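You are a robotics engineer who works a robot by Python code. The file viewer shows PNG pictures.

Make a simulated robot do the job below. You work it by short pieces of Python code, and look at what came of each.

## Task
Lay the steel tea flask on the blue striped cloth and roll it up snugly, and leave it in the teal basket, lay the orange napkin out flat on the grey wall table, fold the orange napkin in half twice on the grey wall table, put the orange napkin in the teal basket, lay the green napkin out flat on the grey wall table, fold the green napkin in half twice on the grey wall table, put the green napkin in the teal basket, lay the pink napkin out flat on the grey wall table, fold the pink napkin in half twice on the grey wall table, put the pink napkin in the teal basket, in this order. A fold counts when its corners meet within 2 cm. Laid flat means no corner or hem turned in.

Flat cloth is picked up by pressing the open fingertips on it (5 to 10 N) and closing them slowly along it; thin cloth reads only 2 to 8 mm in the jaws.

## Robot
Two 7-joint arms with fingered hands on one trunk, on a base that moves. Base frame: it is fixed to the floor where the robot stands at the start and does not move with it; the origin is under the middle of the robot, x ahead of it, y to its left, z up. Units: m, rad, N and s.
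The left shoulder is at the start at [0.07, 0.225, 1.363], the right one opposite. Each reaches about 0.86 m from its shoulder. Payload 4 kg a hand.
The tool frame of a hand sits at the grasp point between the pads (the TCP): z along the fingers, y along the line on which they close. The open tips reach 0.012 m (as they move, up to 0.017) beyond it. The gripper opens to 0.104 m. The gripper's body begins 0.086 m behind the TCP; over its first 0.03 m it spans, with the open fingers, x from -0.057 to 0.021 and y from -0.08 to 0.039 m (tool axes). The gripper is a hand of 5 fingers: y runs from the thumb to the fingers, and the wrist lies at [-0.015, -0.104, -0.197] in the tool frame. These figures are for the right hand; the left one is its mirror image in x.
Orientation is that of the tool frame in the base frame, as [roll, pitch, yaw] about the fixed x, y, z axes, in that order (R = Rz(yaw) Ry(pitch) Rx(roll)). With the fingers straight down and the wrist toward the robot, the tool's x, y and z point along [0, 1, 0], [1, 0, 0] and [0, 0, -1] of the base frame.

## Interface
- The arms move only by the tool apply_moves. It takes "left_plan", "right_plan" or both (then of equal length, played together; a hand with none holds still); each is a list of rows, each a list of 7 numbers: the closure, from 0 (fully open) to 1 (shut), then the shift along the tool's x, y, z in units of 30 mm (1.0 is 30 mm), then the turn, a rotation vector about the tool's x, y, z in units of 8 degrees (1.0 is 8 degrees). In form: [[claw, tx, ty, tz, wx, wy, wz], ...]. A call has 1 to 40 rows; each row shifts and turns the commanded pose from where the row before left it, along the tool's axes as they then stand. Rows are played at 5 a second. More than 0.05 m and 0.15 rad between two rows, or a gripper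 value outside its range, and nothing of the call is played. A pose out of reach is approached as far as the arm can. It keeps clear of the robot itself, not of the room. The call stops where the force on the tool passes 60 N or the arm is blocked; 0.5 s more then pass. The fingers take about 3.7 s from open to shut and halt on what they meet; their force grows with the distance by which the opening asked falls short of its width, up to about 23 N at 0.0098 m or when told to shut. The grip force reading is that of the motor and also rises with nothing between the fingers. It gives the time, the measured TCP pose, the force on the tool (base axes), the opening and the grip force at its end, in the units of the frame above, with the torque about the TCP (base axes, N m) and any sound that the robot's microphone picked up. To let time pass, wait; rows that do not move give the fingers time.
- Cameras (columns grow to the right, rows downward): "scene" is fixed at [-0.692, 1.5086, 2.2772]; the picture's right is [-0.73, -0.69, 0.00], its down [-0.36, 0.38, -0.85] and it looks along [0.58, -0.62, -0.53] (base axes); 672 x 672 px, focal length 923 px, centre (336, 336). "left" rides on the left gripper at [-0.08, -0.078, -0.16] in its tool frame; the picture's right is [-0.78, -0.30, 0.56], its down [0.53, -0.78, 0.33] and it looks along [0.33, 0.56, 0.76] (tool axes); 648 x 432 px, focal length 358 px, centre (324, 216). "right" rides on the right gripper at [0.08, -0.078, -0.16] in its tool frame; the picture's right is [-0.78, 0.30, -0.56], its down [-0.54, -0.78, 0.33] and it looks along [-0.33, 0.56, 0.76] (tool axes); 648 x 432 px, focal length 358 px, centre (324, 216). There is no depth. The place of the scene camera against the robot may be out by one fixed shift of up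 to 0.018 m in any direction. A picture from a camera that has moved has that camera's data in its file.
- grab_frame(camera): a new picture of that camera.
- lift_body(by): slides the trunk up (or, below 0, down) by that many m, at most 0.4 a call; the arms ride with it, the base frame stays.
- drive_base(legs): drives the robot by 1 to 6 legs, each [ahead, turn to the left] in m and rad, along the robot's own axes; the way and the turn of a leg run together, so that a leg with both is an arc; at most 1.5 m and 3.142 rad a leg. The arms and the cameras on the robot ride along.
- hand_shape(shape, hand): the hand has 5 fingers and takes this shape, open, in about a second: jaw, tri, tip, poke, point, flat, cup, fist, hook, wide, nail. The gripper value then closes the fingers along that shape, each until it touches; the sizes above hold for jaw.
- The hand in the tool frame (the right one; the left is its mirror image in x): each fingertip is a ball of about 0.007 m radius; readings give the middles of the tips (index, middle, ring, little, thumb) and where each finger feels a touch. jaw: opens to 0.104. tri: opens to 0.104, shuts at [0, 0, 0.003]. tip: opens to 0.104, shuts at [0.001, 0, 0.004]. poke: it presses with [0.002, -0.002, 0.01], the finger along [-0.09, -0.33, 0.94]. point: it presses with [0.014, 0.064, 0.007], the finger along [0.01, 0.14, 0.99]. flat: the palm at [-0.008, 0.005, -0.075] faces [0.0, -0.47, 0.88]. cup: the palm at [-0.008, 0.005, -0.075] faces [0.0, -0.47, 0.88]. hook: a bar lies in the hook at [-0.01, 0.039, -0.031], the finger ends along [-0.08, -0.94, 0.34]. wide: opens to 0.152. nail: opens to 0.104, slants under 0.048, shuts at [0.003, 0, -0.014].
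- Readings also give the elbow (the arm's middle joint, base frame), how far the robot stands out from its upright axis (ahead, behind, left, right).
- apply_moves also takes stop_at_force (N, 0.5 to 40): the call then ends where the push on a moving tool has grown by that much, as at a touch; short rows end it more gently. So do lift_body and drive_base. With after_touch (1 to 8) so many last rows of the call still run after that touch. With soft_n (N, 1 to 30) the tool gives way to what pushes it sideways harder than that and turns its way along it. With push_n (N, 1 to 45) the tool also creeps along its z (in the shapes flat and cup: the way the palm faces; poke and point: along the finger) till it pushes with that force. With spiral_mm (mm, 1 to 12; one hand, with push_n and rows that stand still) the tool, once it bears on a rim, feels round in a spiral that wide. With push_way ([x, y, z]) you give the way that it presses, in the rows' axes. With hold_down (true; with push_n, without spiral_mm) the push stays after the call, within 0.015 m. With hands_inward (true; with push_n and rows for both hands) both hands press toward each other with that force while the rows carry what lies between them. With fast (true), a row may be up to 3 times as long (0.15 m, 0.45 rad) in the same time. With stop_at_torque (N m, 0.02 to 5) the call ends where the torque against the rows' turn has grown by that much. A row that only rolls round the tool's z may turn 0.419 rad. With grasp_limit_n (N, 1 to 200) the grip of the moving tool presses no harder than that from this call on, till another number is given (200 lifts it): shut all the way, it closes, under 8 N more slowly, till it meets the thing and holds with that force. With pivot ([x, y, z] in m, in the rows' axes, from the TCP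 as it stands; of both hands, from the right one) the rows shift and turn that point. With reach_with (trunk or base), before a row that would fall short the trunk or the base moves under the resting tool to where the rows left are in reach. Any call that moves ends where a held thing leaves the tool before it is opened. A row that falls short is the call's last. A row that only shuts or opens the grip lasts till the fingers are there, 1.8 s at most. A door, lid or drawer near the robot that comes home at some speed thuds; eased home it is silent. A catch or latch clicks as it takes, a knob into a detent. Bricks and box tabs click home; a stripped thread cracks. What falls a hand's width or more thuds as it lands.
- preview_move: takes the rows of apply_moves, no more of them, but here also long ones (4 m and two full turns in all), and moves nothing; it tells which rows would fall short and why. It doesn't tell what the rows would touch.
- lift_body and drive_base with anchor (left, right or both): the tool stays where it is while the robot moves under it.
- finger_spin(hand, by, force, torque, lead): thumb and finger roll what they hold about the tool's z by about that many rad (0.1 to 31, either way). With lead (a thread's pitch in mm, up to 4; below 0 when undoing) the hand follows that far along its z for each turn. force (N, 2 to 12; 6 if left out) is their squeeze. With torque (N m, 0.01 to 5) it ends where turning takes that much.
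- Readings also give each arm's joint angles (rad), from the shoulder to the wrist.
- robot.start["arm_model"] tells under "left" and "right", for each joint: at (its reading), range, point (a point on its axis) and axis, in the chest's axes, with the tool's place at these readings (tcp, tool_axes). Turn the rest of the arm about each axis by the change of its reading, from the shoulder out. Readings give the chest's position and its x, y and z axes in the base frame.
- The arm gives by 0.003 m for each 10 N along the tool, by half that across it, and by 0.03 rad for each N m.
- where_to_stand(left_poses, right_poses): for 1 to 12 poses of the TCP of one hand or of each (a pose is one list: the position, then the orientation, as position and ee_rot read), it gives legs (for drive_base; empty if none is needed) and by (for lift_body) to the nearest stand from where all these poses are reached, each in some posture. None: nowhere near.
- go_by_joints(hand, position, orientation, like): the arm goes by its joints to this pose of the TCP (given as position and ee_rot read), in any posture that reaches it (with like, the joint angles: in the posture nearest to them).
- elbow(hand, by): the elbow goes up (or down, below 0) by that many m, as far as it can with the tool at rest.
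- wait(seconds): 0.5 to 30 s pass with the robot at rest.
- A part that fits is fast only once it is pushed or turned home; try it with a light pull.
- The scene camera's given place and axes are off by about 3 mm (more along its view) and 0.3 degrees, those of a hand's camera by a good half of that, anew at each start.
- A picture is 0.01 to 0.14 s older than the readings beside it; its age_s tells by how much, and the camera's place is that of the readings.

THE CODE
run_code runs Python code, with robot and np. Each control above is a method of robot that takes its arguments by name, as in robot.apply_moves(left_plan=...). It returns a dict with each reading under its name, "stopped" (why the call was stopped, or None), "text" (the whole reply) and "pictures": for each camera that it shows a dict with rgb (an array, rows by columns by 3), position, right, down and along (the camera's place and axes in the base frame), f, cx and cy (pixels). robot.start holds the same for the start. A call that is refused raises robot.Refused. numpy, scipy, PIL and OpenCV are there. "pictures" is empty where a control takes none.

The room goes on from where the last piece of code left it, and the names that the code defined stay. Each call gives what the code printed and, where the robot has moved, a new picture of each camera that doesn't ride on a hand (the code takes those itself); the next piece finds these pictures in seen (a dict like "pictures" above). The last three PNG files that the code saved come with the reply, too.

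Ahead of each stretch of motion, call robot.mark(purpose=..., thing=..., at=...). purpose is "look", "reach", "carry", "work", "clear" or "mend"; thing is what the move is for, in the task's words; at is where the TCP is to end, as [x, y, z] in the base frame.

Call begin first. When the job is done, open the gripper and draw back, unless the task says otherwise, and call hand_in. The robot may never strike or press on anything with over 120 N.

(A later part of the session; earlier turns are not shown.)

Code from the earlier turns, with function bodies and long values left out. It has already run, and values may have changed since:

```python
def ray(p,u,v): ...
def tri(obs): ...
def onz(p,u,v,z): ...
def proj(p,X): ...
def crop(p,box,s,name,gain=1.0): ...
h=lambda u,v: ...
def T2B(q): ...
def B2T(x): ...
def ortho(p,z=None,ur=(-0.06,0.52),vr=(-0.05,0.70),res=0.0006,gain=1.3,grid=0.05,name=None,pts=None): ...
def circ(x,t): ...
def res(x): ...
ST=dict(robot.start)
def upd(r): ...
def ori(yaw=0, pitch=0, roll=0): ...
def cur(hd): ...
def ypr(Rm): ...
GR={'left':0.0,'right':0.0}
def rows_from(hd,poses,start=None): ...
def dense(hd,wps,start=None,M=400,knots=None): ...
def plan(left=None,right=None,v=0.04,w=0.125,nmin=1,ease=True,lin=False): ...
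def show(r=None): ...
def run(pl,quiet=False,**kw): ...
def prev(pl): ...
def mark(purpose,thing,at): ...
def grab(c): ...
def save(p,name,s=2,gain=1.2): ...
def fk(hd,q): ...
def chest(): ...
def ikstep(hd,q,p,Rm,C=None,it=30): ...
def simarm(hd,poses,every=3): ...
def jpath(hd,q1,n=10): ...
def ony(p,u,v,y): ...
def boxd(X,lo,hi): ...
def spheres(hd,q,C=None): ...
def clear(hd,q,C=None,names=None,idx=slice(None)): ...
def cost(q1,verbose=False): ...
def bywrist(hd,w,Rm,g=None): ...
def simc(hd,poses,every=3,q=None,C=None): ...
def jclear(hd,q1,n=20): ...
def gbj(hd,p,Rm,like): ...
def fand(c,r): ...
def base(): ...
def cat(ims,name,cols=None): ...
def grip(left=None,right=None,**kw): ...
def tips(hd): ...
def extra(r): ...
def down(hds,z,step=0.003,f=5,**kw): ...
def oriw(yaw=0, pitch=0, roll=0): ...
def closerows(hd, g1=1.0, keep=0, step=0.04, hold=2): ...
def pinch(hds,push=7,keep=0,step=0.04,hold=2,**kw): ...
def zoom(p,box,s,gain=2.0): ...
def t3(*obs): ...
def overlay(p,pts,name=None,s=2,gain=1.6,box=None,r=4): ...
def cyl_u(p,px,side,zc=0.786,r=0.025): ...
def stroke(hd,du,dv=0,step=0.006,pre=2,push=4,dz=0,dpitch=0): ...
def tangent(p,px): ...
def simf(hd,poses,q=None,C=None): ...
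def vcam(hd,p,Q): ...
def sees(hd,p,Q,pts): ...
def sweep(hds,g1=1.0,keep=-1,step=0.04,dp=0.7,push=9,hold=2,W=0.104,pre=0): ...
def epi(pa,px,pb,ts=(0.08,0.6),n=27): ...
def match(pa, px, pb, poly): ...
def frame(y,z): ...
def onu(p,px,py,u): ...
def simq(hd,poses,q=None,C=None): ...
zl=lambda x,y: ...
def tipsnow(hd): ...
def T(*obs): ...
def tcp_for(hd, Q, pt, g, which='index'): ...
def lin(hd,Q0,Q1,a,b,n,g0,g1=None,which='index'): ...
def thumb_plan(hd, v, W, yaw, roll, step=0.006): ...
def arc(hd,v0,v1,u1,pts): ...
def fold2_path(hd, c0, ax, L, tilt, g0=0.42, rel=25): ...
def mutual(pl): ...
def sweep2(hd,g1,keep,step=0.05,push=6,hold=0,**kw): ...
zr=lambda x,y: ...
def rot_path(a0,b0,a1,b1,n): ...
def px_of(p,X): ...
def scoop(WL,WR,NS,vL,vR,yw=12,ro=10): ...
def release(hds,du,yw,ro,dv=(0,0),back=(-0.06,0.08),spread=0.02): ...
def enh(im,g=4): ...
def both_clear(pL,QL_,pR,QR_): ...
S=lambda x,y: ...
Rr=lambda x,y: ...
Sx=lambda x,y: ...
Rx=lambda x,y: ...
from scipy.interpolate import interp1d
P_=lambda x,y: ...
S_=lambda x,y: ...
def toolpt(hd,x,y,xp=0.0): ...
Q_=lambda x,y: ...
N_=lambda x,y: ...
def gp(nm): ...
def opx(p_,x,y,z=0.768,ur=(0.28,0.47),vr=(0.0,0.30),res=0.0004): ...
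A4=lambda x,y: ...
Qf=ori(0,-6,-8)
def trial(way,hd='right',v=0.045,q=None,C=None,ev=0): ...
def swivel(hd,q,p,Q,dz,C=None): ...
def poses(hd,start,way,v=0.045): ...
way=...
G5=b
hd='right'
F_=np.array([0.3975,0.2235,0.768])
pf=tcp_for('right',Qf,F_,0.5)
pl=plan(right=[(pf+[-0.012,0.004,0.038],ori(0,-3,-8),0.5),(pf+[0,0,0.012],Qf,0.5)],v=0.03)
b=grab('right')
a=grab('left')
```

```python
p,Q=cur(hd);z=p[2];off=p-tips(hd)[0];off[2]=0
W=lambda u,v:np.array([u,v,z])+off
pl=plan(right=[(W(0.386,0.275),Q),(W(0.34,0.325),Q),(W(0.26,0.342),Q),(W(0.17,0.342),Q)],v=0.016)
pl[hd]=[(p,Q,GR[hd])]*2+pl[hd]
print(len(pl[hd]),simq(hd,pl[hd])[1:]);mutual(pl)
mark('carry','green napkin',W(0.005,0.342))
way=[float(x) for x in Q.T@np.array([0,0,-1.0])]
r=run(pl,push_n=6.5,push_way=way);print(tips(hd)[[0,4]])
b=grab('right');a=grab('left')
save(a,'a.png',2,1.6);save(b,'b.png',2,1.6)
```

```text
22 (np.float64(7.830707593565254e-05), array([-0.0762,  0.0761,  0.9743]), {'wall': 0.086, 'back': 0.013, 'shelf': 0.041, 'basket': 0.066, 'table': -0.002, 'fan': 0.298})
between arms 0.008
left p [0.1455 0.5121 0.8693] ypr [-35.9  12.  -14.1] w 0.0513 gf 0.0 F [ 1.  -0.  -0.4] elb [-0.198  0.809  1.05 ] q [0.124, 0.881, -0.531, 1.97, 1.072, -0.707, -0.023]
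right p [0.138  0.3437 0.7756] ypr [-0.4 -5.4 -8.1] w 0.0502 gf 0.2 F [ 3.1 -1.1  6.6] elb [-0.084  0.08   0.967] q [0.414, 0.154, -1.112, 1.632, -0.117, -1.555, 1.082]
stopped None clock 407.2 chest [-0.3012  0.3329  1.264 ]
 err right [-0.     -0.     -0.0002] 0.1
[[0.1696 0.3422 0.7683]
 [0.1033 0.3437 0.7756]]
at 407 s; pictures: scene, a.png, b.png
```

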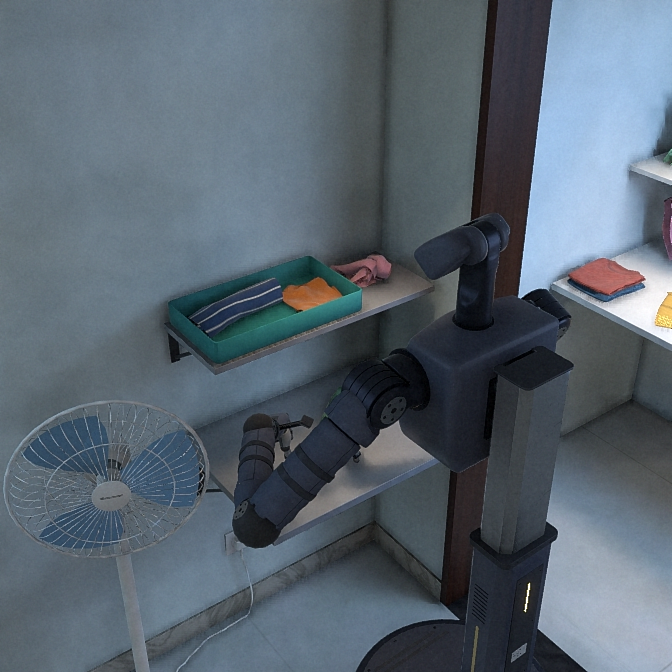

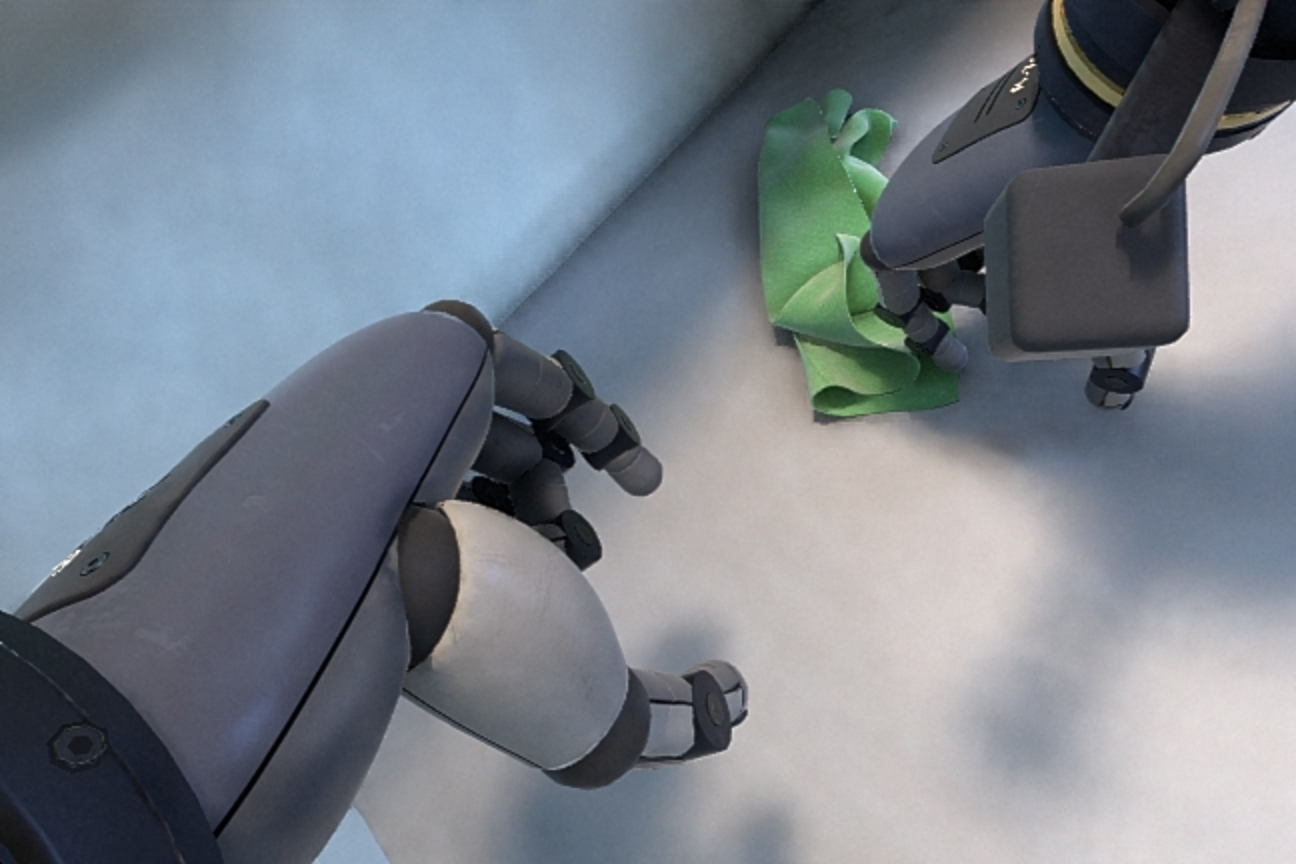

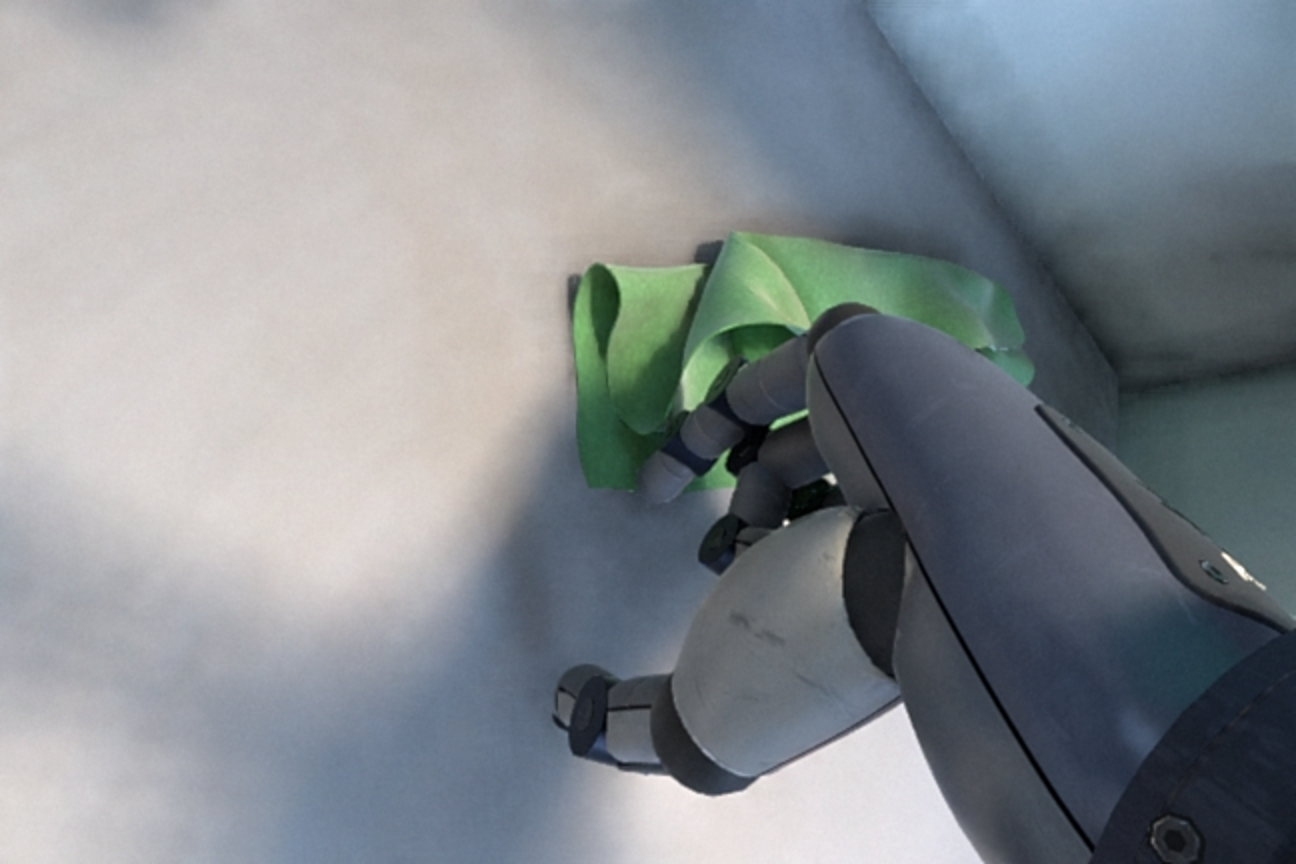

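```python
cat([ortho(b,0.762,(0.12,0.30),(0.24,0.42),0.0002,1.8,0.02),ortho(a,0.762,(0.12,0.30),(0.24,0.42),0.0002,1.8,0.02)],'b.png')
print('K1',T((b,589/2,487/2),(a,957/2,403/2)),'loop',T((b,645/2,433/2),(a,917/2,380/2)),'curl',T((b,597/2,264/2),(a,815/2,405/2)))
```

```text
K1 (array([0.1646, 0.3474, 0.7408]), array([0., 0.])) loop (array([0.1941, 0.3355, 0.7359]), array([0.0028, 0.0028])) curl (array([0.2062, 0.393 , 0.7736]), array([0.0013, 0.0013]))
at 407 s; pictures: b.png
```

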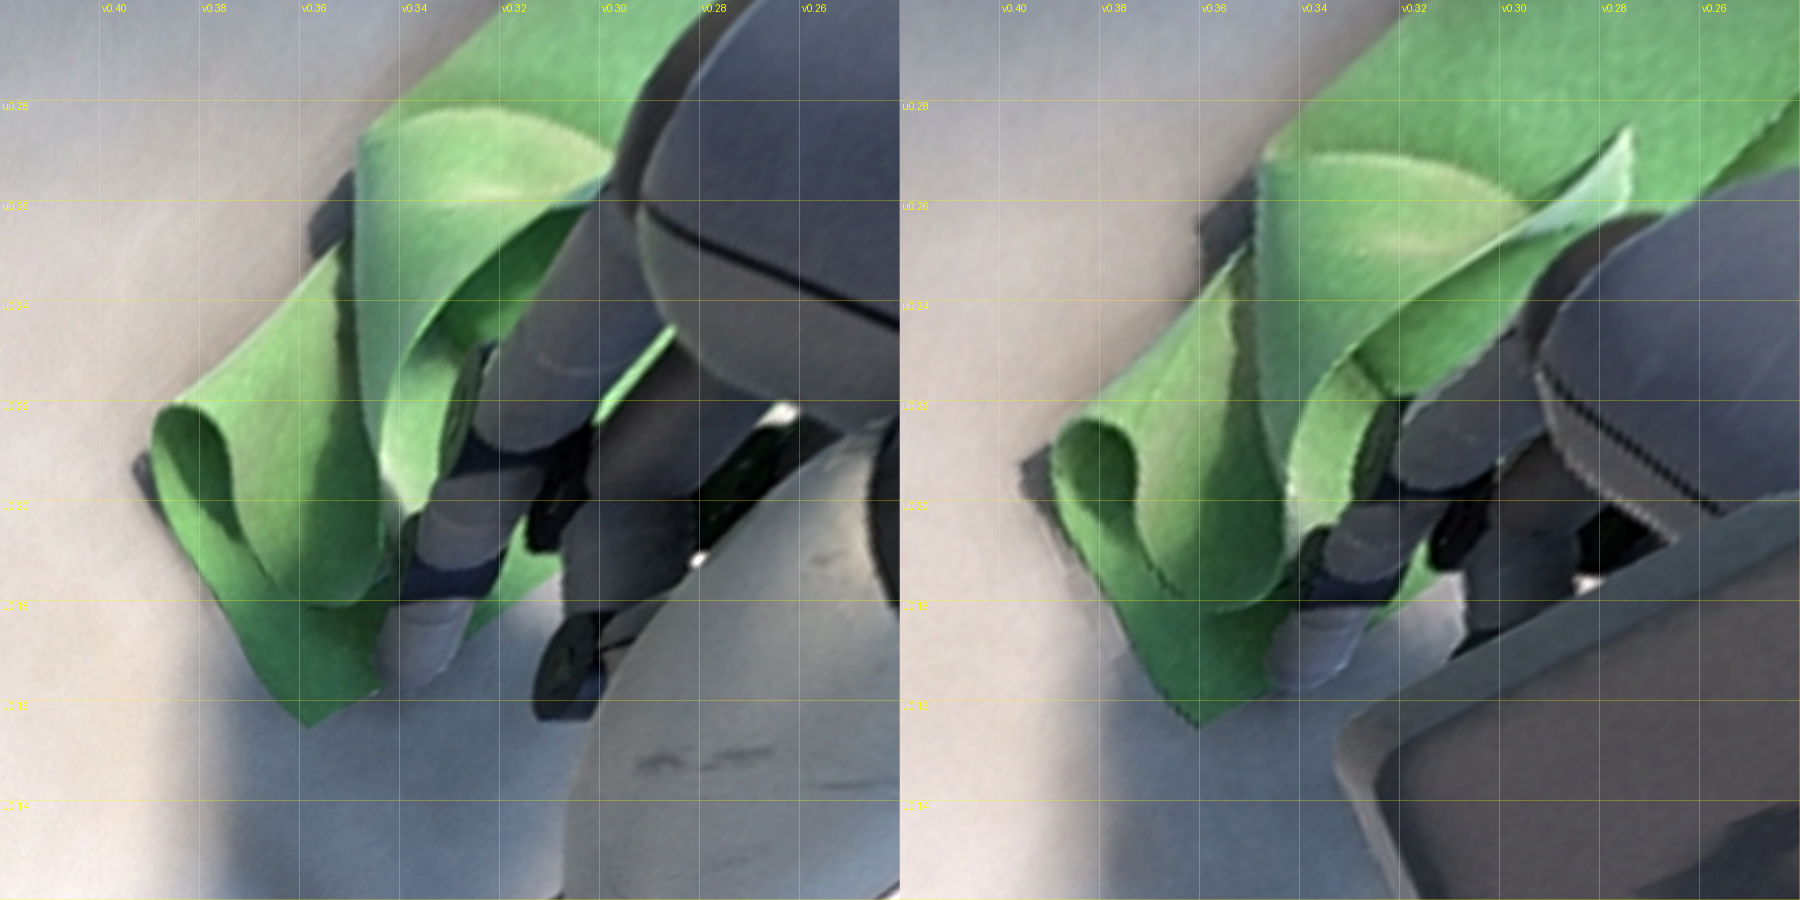

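```python
c=grab('scene');G6a=a;G6b=b
cat([zoom(a,(370,40,500,220),5.5,1.8),zoom(b,(280,105,430,260),6,1.8)],'b.png')
print(B2T(a['position']),B2T(b['position']))
```

```text
[0.0316 0.5417 1.0257] [0.0753 0.447  0.9292]
at 407 s; pictures: b.png
```

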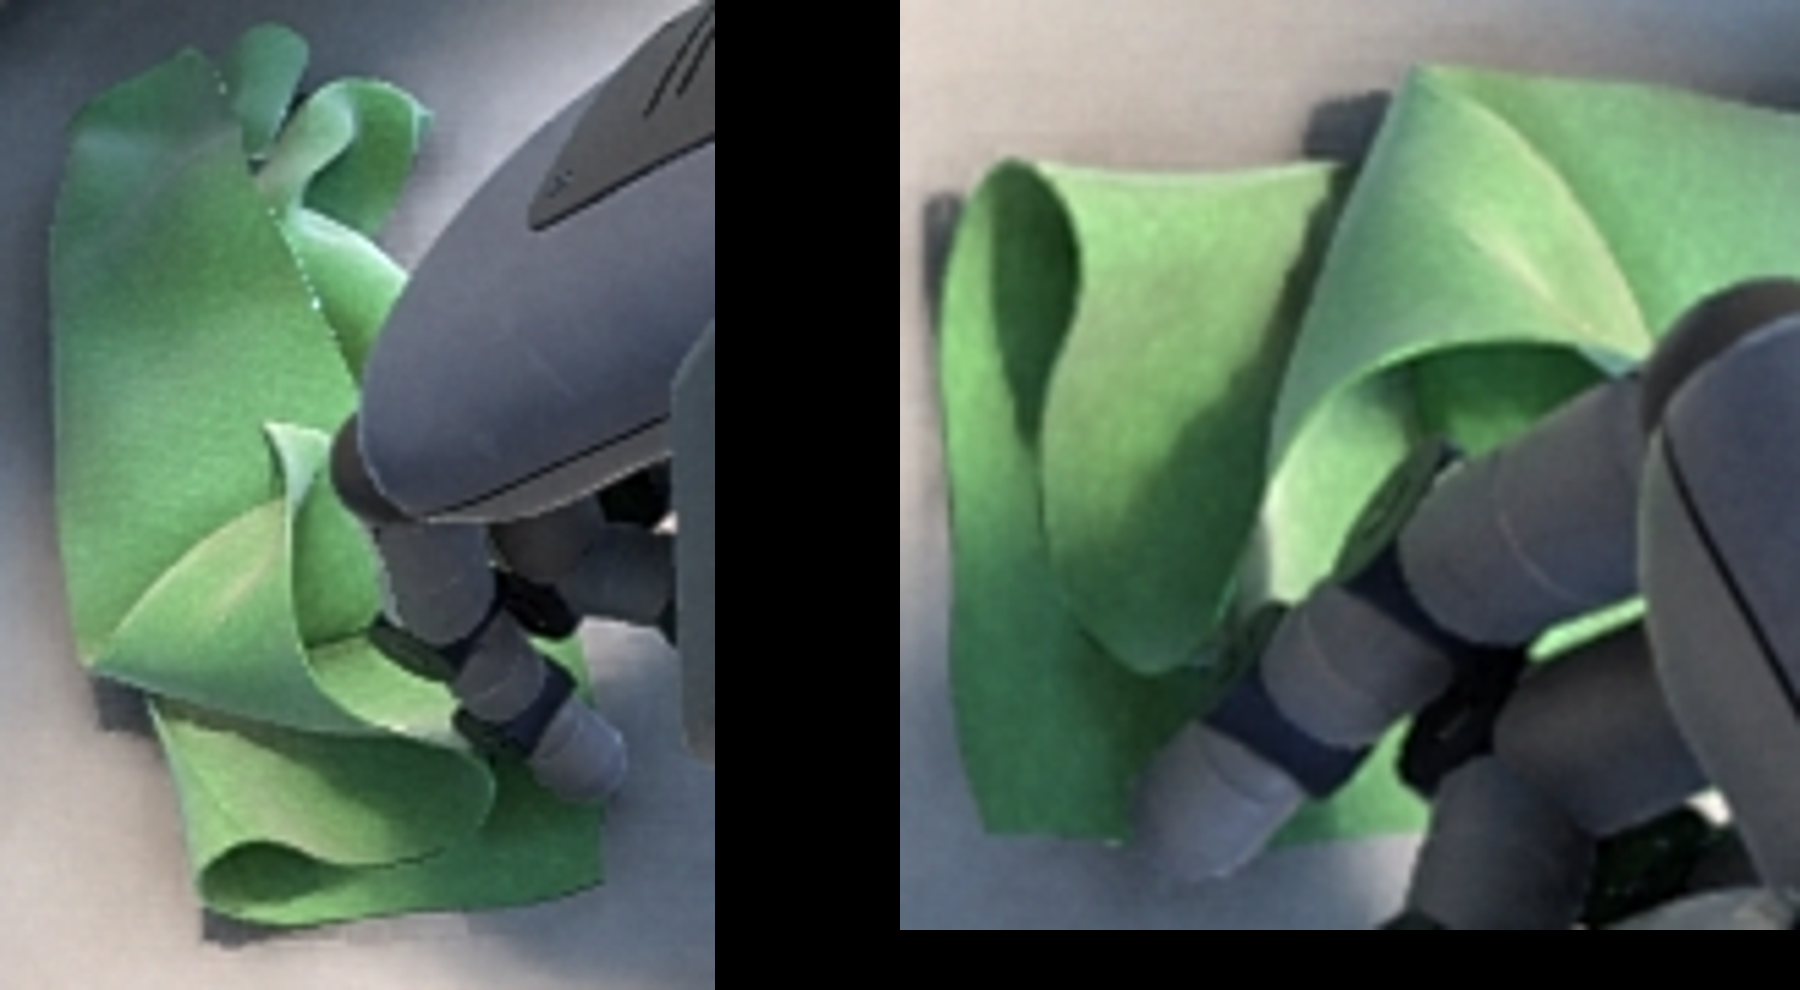

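```python
for z in (0.78,0.79,0.80,0.81): print(B2T(onz(a,418.2,116.7,z)).round(3))
Pg=np.array([0.195,0.285,0.862]);Qg=ori(-10,12,-4)
pv=vcam('right',Pg,Qg)
print([proj(pv,onz(a,418.2,116.7,z)).round(0)*2 for z in (0.78,0.795,0.81)])
```

```text
[0.258 0.292 0.78 ]
[0.249 0.303 0.79 ]
[0.24  0.313 0.8  ]
[0.231 0.323 0.81 ]
[array([490., 482.]), array([468., 478.]), array([442., 476.])]
at 407 s; pictures: none, as the robot has not moved
```

```python
p,Q=cur(hd)
mark('reach','green napkin',(0.24,0.31,0.79))
pl=plan(right=[(p+[0,-0.003,0.03],ori(-2,-2,-7),0.5),(Pg,Qg,0.55)],v=0.03)
r=run(pl)
b=grab('right');a=grab('left');G7a=a;G7b=b
cat([zoom(a,(370,40,500,220),5,1.8),zoom(b,(150,160,370,360),4.5,1.8)],'b.png')
```

```text
left p [0.1458 0.5121 0.8691] ypr [-35.9  11.8 -14.1] w 0.0513 gf 0.0 F [-0.1  0.1  0.6] elb [-0.198  0.809  1.05 ] q [0.122, 0.881, -0.531, 1.969, 1.07, -0.705, -0.023]
right p [0.194  0.2856 0.8577] ypr [-9.8 11.6 -4.2] w 0.0465 gf 0.0 F [1.5 1.2 0.8] elb [-0.079  0.031  0.978] q [0.438, 0.302, -1.059, 1.862, -0.293, -1.588, 1.189]
stopped None clock 409.6 chest [-0.3007  0.3329  1.2642]
 err right [-0.001   0.0006 -0.0043] 0.5
at 410 s; pictures: scene, b.png
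```

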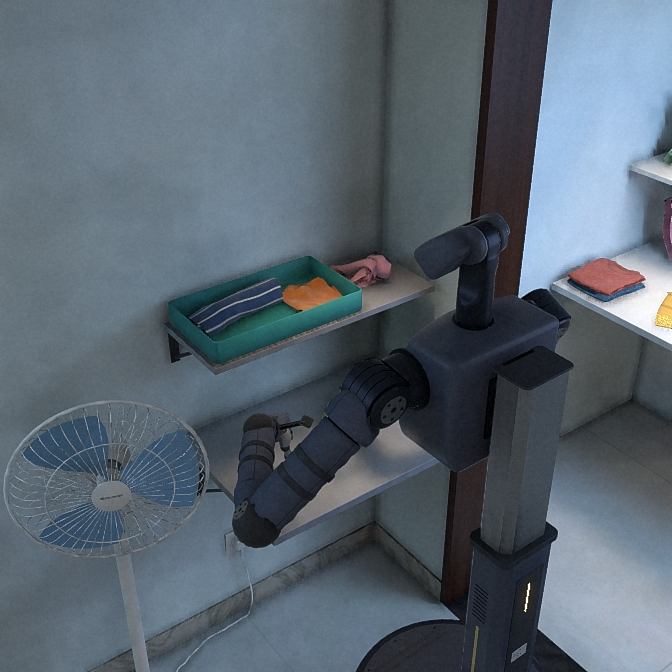

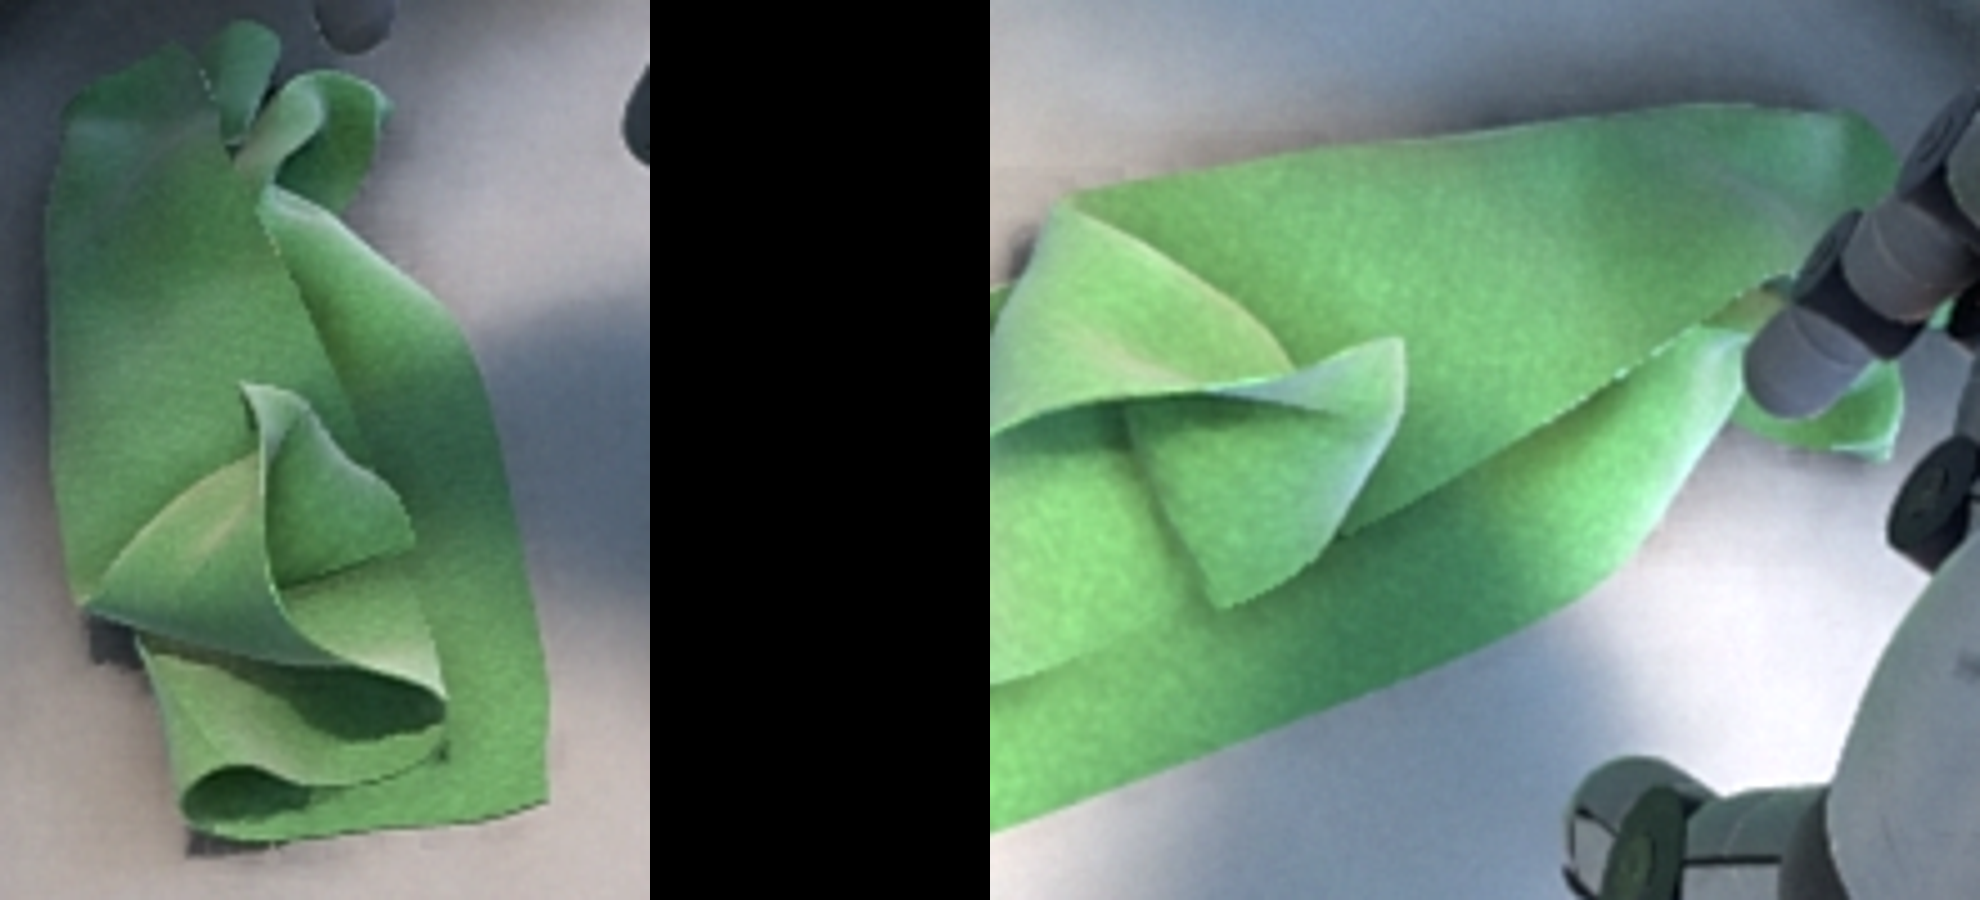

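```python
A_=lambda x,y:(a,370+x/5,40+y/5);B_=lambda x,y:(b,150+(x-990)/4.5,160+y/4.5)
print('tip',T(A_(243,383),B_(1400,340)))
print('flat corner',T(A_(413,545),B_(1222,607)))
print('under cone',T(A_(285,587),B_(1150,470)))
print('cone apex',T(A_(85,602),B_(1065,200)))
print('bend',T(A_(302,400),B_(1405,405)),T(A_(392,487),B_(1320,560)))
cat([zoom(a,(405,105,465,175),12,2.0),zoom(b,(170,220,255,305),11,2.0)],'b.png')
```

```text
tip (array([0.2463, 0.3055, 0.7928]), array([0.0001, 0.0001]))
flat corner (array([0.2097, 0.3101, 0.7614]), array([0.0004, 0.0004]))
under cone (array([0.2288, 0.3268, 0.7593]), array([0.0013, 0.0013]))
cone apex (array([0.256 , 0.3562, 0.7752]), array([0.0003, 0.0003]))
bend (array([0.2405, 0.2979, 0.7835]), array([0.0013, 0.0013])) (array([0.2224, 0.2968, 0.7622]), array([0.0002, 0.0002]))
at 410 s; pictures: b.png
```

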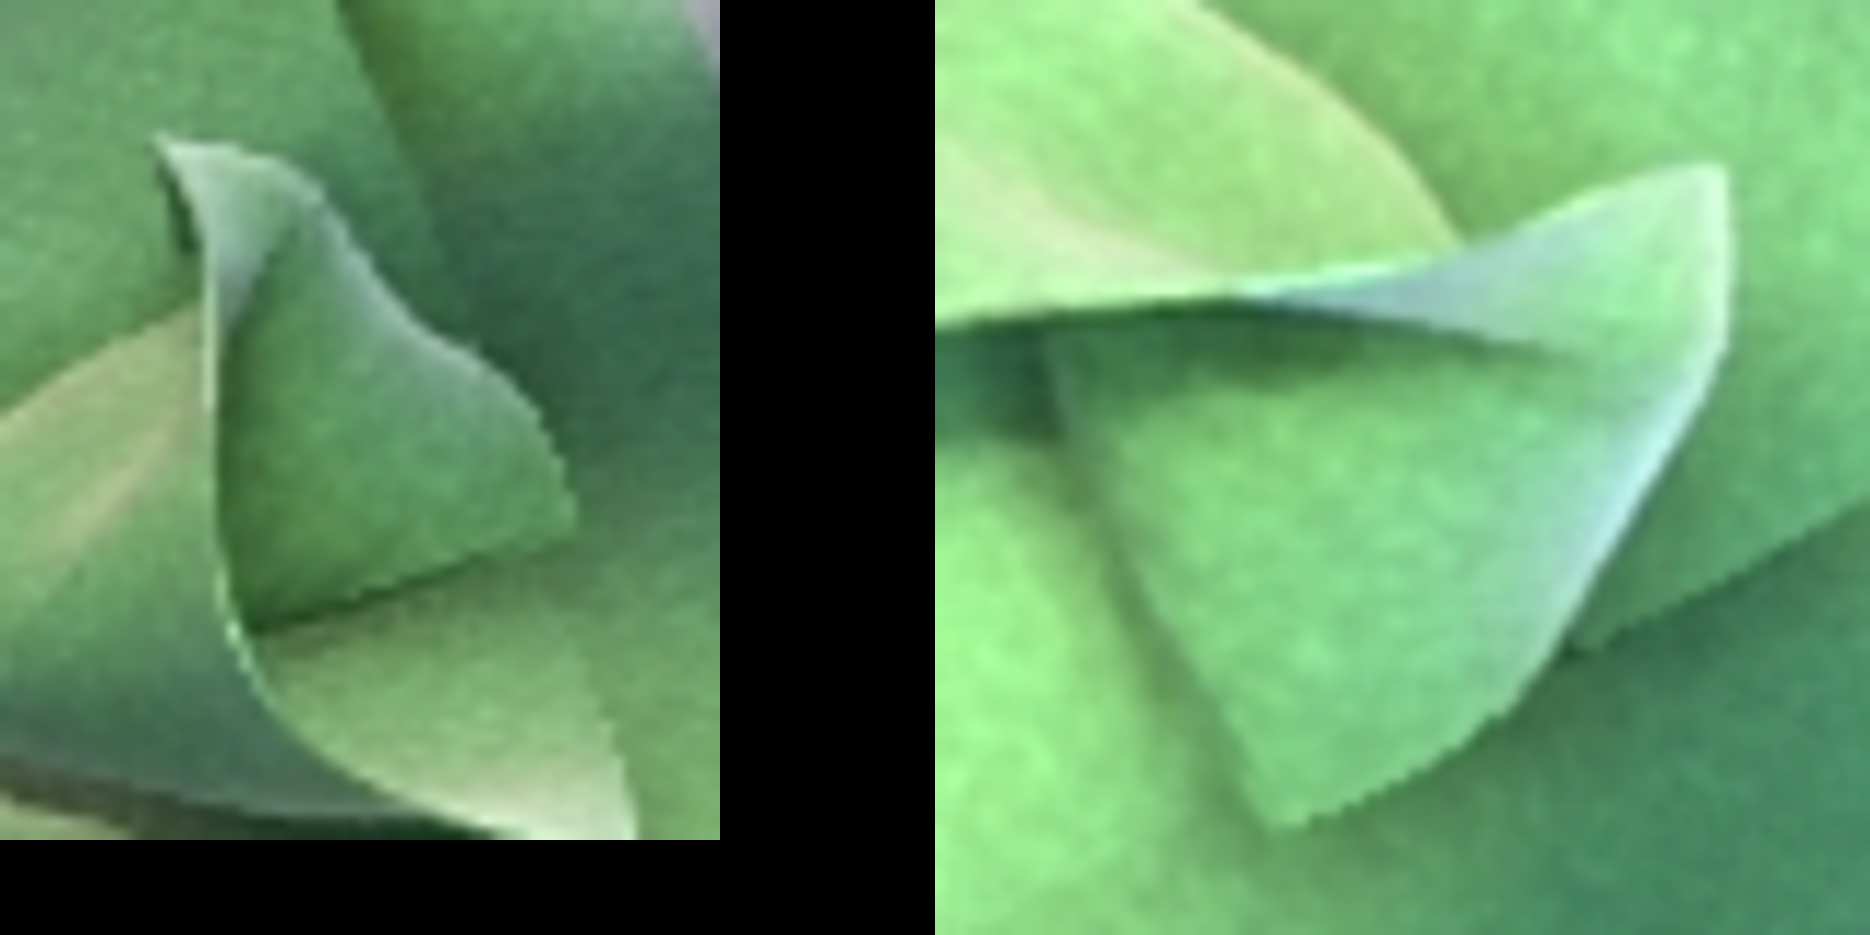

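```python
def curve3(pa,A,pb,B,n=200):
    A=np.array(A,float);B=np.array(B,float);f=interp1d(np.arange(len(B)),B,axis=0);out=[]
    for q_ in A:
        best=min((T((pa,*q_),(pb,*f(s))) for s in np.linspace(0,len(B)-1,n)),key=lambda z:z[1][0]);out.append(np.r_[best[0],best[1][0]])
    return np.array(out)
La=lambda P:[(405+x/12,105+y/12) for x,y in P];Rb=lambda P:[(170+(x-935)/11,220+y/11) for x,y in P]
print(curve3(a,La([(160,138),(190,200),(208,260),(212,340),(213,450),(222,560),(245,660)]),b,Rb([(1722,165),(1620,185),(1520,222),(1420,262),(1320,280),(1220,292),(1100,302),(940,325)])).round(3))
print(curve3(a,La([(215,145),(275,160),(320,190),(370,270),(420,335),(480,360),(540,415),(575,515)]),b,Rb([(1722,165),(1728,250),(1725,345),(1650,500),(1570,630),(1510,710),(1420,770),(1285,828)])).round(3))
```

```text
[[0.245 0.307 0.794 0.   ]
 [0.234 0.318 0.799 0.   ]
 [0.229 0.323 0.798 0.   ]
 [0.226 0.328 0.795 0.   ]
 [0.217 0.342 0.797 0.   ]
 [0.216 0.346 0.79  0.001]
 [0.222 0.343 0.775 0.003]]
[[0.244 0.302 0.79  0.   ]
 [0.24  0.3   0.787 0.   ]
 [0.237 0.299 0.783 0.   ]
 [0.237 0.295 0.771 0.   ]
 [0.235 0.293 0.762 0.   ]
 [0.227 0.296 0.764 0.   ]
 [0.219 0.3   0.763 0.   ]
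 [0.212 0.307 0.759 0.   ]]
at 410 s; pictures: none, as the robot has not moved
```

```python
def mutual2(pl):
    q={hd:ST[hd+'_joint angles'] for hd in('left','right')};m=9;n=len(next(iter(pl.values())))
    for i in range(n):
        S_={}
        for hd in q:
            if hd in pl:q[hd]=ikstep(hd,q[hd],*pl[hd][i][:2])[0]
            S_[hd]=spheres(hd,q[hd],None)[:2]
        D=np.linalg.norm(S_['left'][0][:,None]-S_['right'][0][None],axis=2)-S_['left'][1][:,None]-S_['right'][1][None];m=min(m,D.min())
    return m
def check(pl,skip=('table',),tol=0.012,mt=0.012):
    ok=True
    for hd in pl:
        Qs,e,el,mn=simq(hd,pl[hd]);print(hd,len(Qs),'err',round(e,4),'elb',el.round(3),{k:x for k,x in mn.items() if x<0.06},'q',Qs[-1].round(2),'|q6|max',abs(Qs[:,5]).max().round(2))
        ok&=e<0.003 and all(x>tol for k,x in mn.items() if k not in skip)
    m=mutual2(pl);print('between arms',round(m,3));ok&=m>mt
    print('OK' if ok else 'NOT OK');return ok
Qp=ori(15,-4,0);Pp=np.array([0.243,0.3165,0.7872])
pl=plan(right=[(Pp+[-0.006,-0.003,0.042],ori(12,0,0),0.58),(Pp,Qp,0.58)],v=0.018)
mark('reach','green napkin',Pp)
if check(pl):
    r=run(pl);print(tips(hd)[[0,4]])
    b=grab('right');a=grab('left')
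    cat([zoom(a,(370,40,500,220),5,1.8),zoom(b,(200,170,420,370),4.5,1.8)],'b.png')
```

```text
right 7 err 0.0002 elb [-0.038  0.039  1.006] {'shelf': 0.054, 'table': 0.011} q [ 0.61  0.28 -1.03  1.44  0.28 -1.13  0.74] |q6|max 1.54
between arms 0.083
OK
left p [0.1459 0.5121 0.869 ] ypr [-35.9  11.8 -14.1] w 0.0513 gf 0.1 F [ 0.  -0.1  0.3] elb [-0.198  0.809  1.05 ] q [0.124, 0.881, -0.531, 1.97, 1.07, -0.707, -0.021]
right p [0.2435 0.3161 0.7874] ypr [14.7 -3.9  0. ] w 0.0435 gf 0.1 F [ 1.2 -0.9  1.8] elb [-0.034  0.036  1.004] q [0.599, 0.291, -1.033, 1.477, 0.264, -1.141, 0.764]
stopped None clock 411.4 chest [-0.3005  0.3328  1.2635]
 err right [ 0.0005 -0.0004  0.0002] 0.4
[[0.2712 0.3231 0.7816]
 [0.2141 0.3083 0.7865]]
at 411 s; pictures: scene, b.png
```

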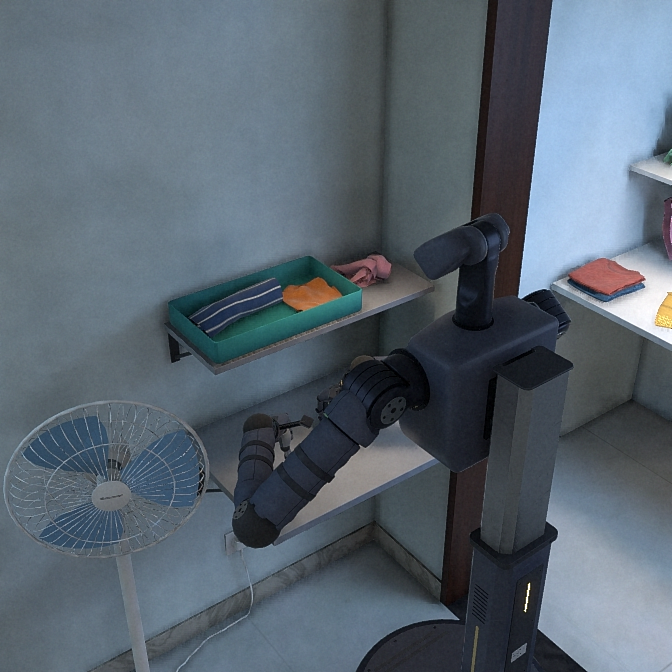

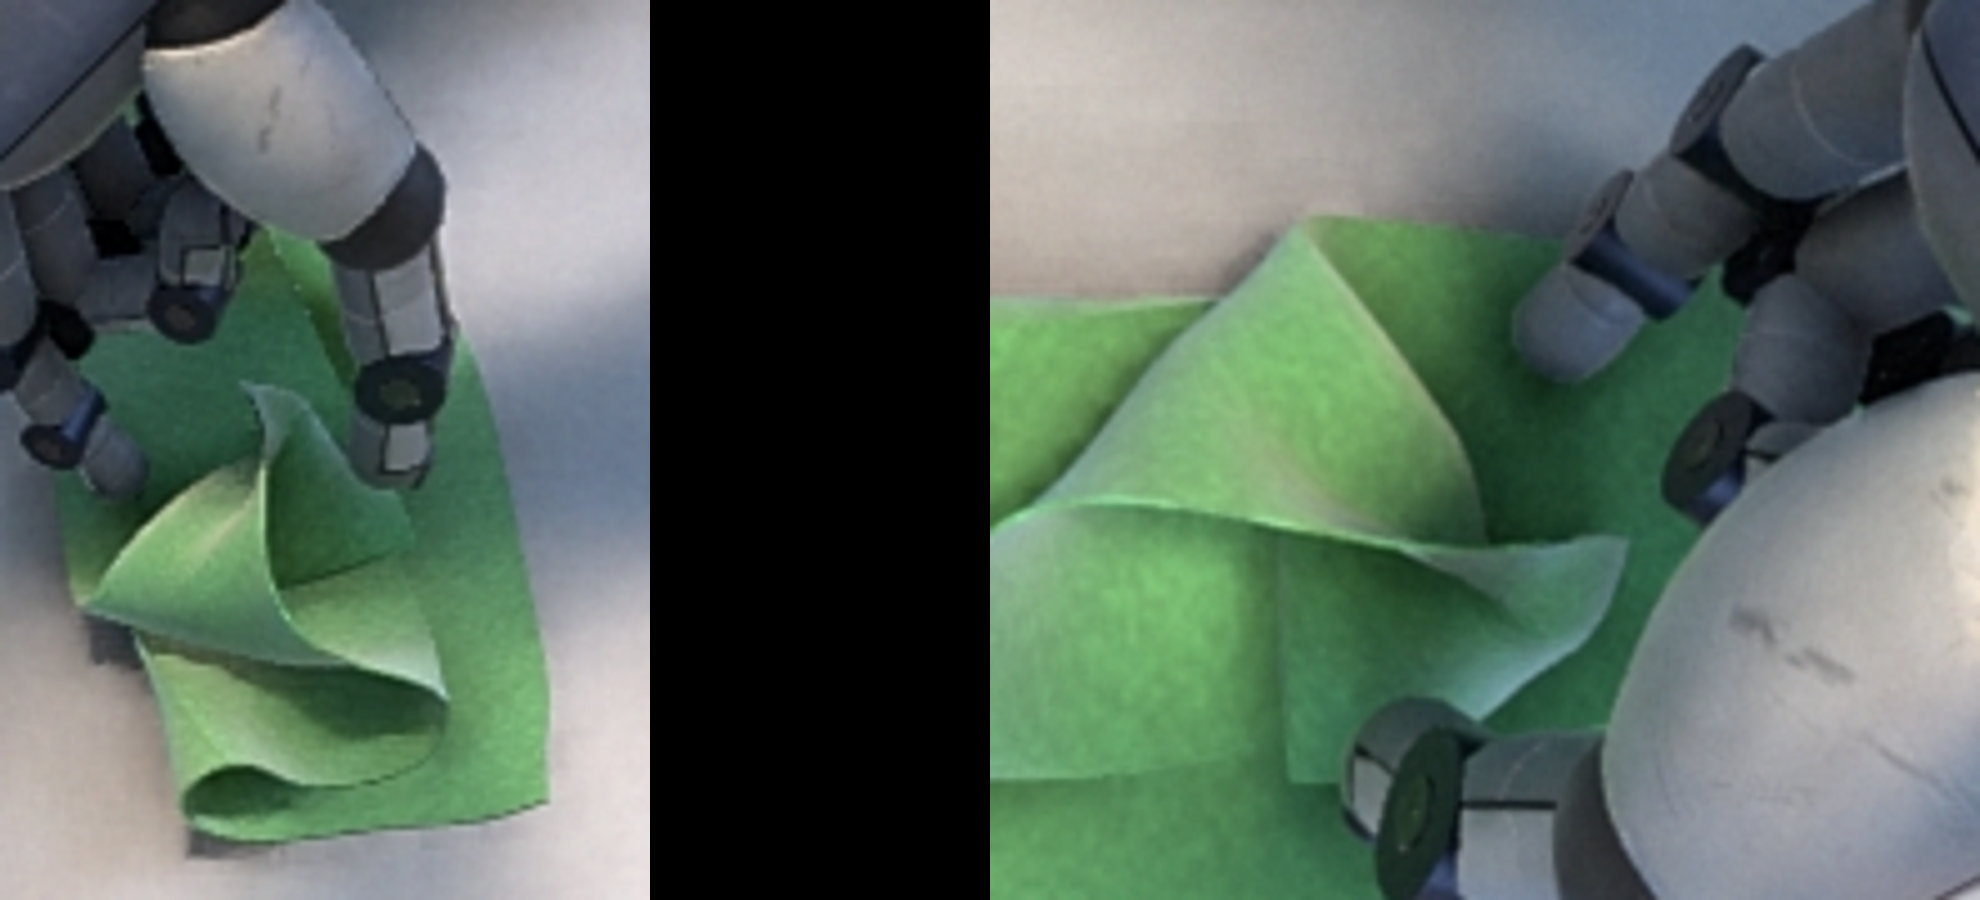

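```python
r=grip(right=[0.72,0.86,1,1,1],grasp_limit_n=8);print(tips(hd)[[0,4]])
b=grab('right');a=grab('left')
cat([zoom(a,(370,40,500,220),5,1.8),zoom(b,(200,170,420,370),4.5,1.8)],'b.png')
```

```text
left p [0.1458 0.5121 0.8691] ypr [-35.9  11.8 -14.1] w 0.0513 gf 0.0 F [-0.  -0.3  0.4] elb [-0.198  0.809  1.05 ] q [0.124, 0.883, -0.531, 1.97, 1.07, -0.707, -0.021]
right p [0.2432 0.316  0.7872] ypr [14.7 -3.8  0. ] w 0.0 gf 8.6 F [ 1.1 -1.   1.6] elb [-0.035  0.036  1.004] q [0.599, 0.291, -1.033, 1.477, 0.262, -1.14, 0.766]
stopped None clock 414.7 chest [-0.3007  0.3328  1.2635]
[[0.2472 0.3196 0.7819]
 [0.2355 0.313  0.7841]]
at 416 s; pictures: scene, b.png
```

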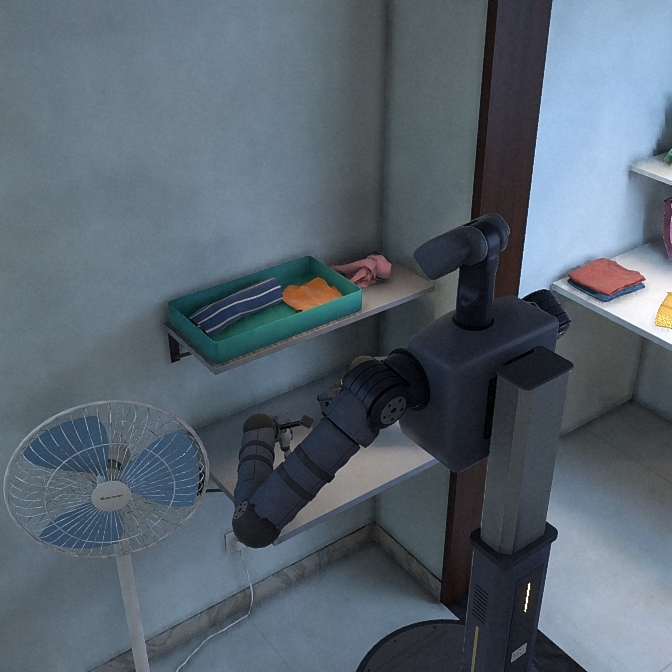

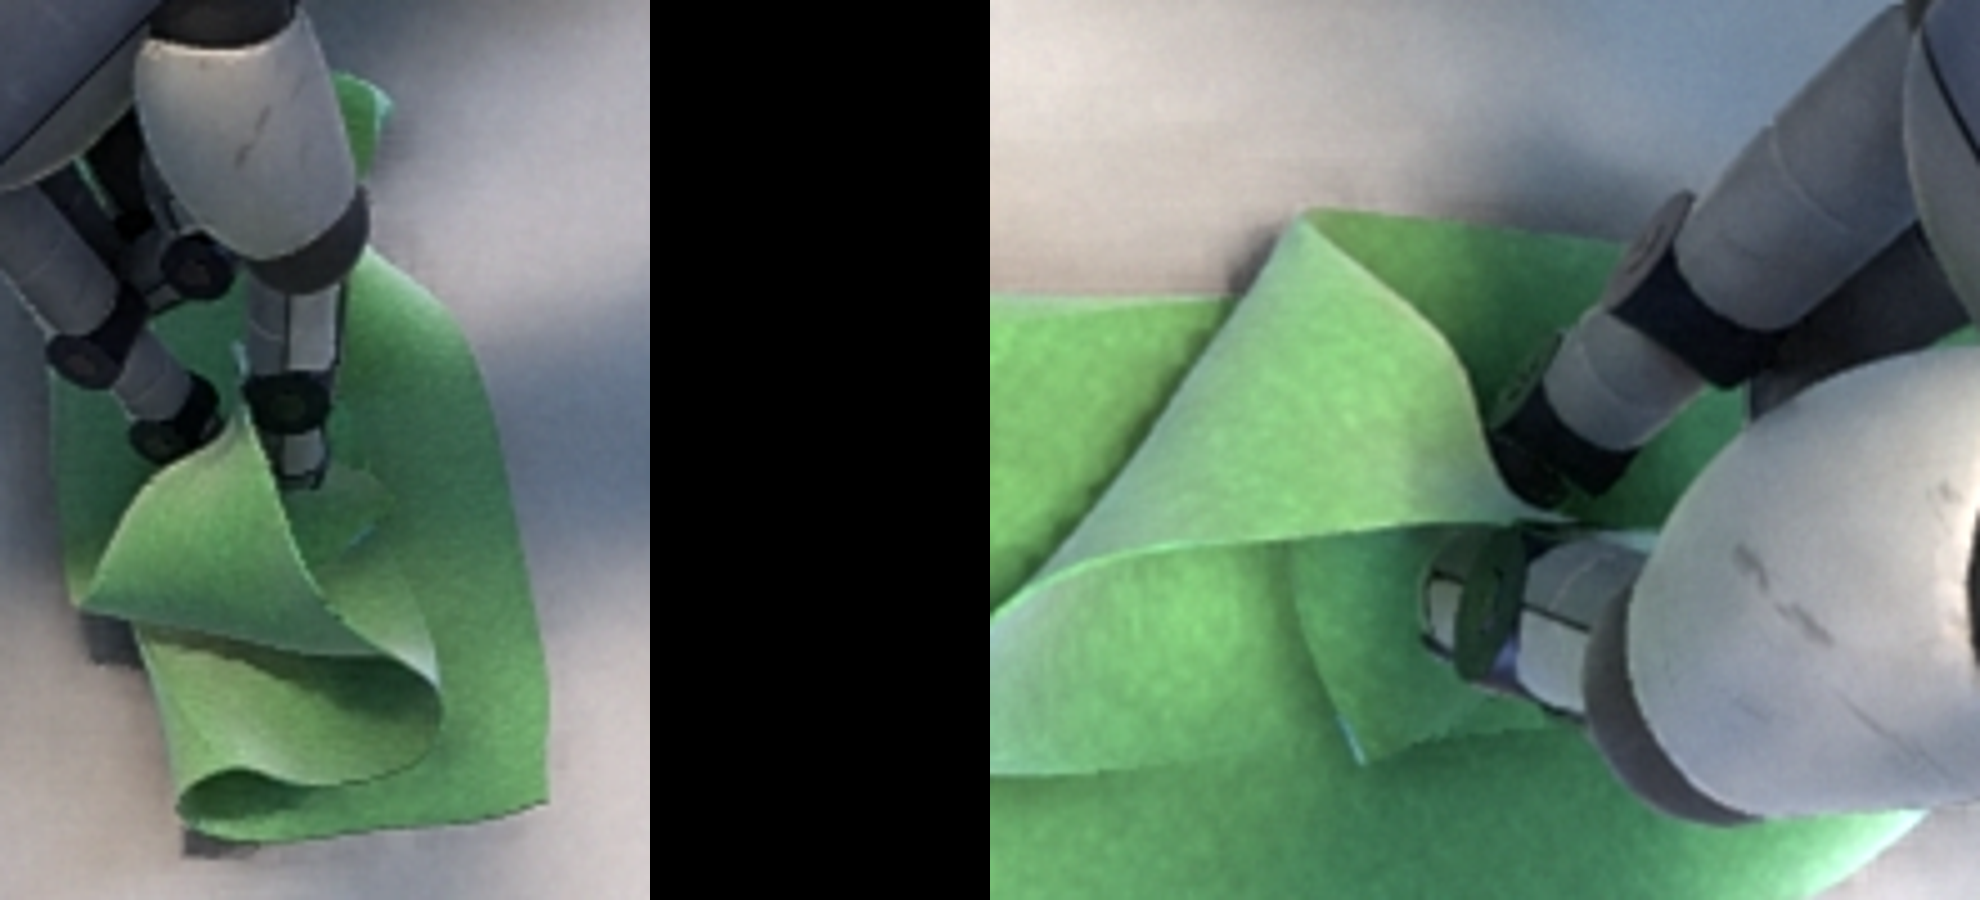

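```python
mark('carry','green napkin',(0.10,0.27,1.14))
r=upd(robot.drive_base(legs=[[-0.095,0]]));show();print(base())
pl=plan(right=[((0.135,0.30,0.92),ori(14,10,0),1),((0.11,0.28,1.04),ori(12,27,0),1),((0.10,0.27,1.145),ori(10,38,0),1)],
        left=[((0.05,0.49,0.885),ori(-24,8,-26),0.5),((0.055,0.46,0.905),ori(-12,4,-38),0.5),((0.06,0.43,0.92),ori(-5,0,-48),0.5)],v=0.028)
if check(pl) and prev(pl):
    r=run(pl)
    b=grab('right');a=grab('left')
    save(a,'a.png',2,1.5);save(b,'b.png',2,1.5)
```

```text
left p [0.0524 0.51   0.868 ] ypr [-35.9  11.9 -14.2] w 0.0513 gf 0.0 F [-0.8 -0.5  0.4] elb [-0.294  0.807  1.05 ] q [0.124, 0.883, -0.531, 1.97, 1.07, -0.707, -0.021]
right p [0.1494 0.3137 0.7859] ypr [14.7 -3.9  0.1] w 0.0 gf 8.1 F [ 0.1 -0.5  0.9] elb [-0.13   0.033  1.004] q [0.599, 0.291, -1.033, 1.477, 0.262, -1.14, 0.766]
stopped None clock 417.0 chest [-0.3934  0.3305  1.2635]
(np.float64(-0.39681621659624866), np.float64(0.3292747944289679), np.float64(0.025720603280897203))
left 15 err 0.0002 elb [-0.298  0.746  0.994] {} q [ 0.09  0.63 -0.4   2.    0.99 -0.82  0.65] |q6|max 0.83
right 15 err 0.0001 elb [-0.111 -0.029  1.05 ] {'shelf': 0.044, 'basket': 0.056, 'table': 0.024} q [ 0.74  0.49 -0.86  2.45 -0.07 -1.61  0.89] |q6|max 1.61
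between arms 0.091
OK
15 rows: ['every row is in reach']
left p [0.0583 0.4296 0.9209] ypr [ -4.8   0.  -47.9] w 0.0513 gf 0.3 F [ 0.3  0.5 -2.2] elb [-0.3    0.747  0.995] q [0.068, 0.632, -0.396, 2.023, 0.972, -0.824, 0.661]
right p [0.098  0.2706 1.1469] ypr [10.1 38.  -0.1] w 0.0 gf 8.4 F [ 0.2  1.  -0.1] elb [-0.107 -0.027  1.05 ] q [0.731, 0.48, -0.86, 2.47, -0.072, -1.634, 0.885]
stopped None clock 420.8 chest [-0.3961  0.3305  1.2639]
 err left [-0.0017 -0.0004  0.0009] 0.3
 err right [-0.002   0.0006  0.0019] 0.2
at 422 s; pictures: scene, a.png, b.png
```

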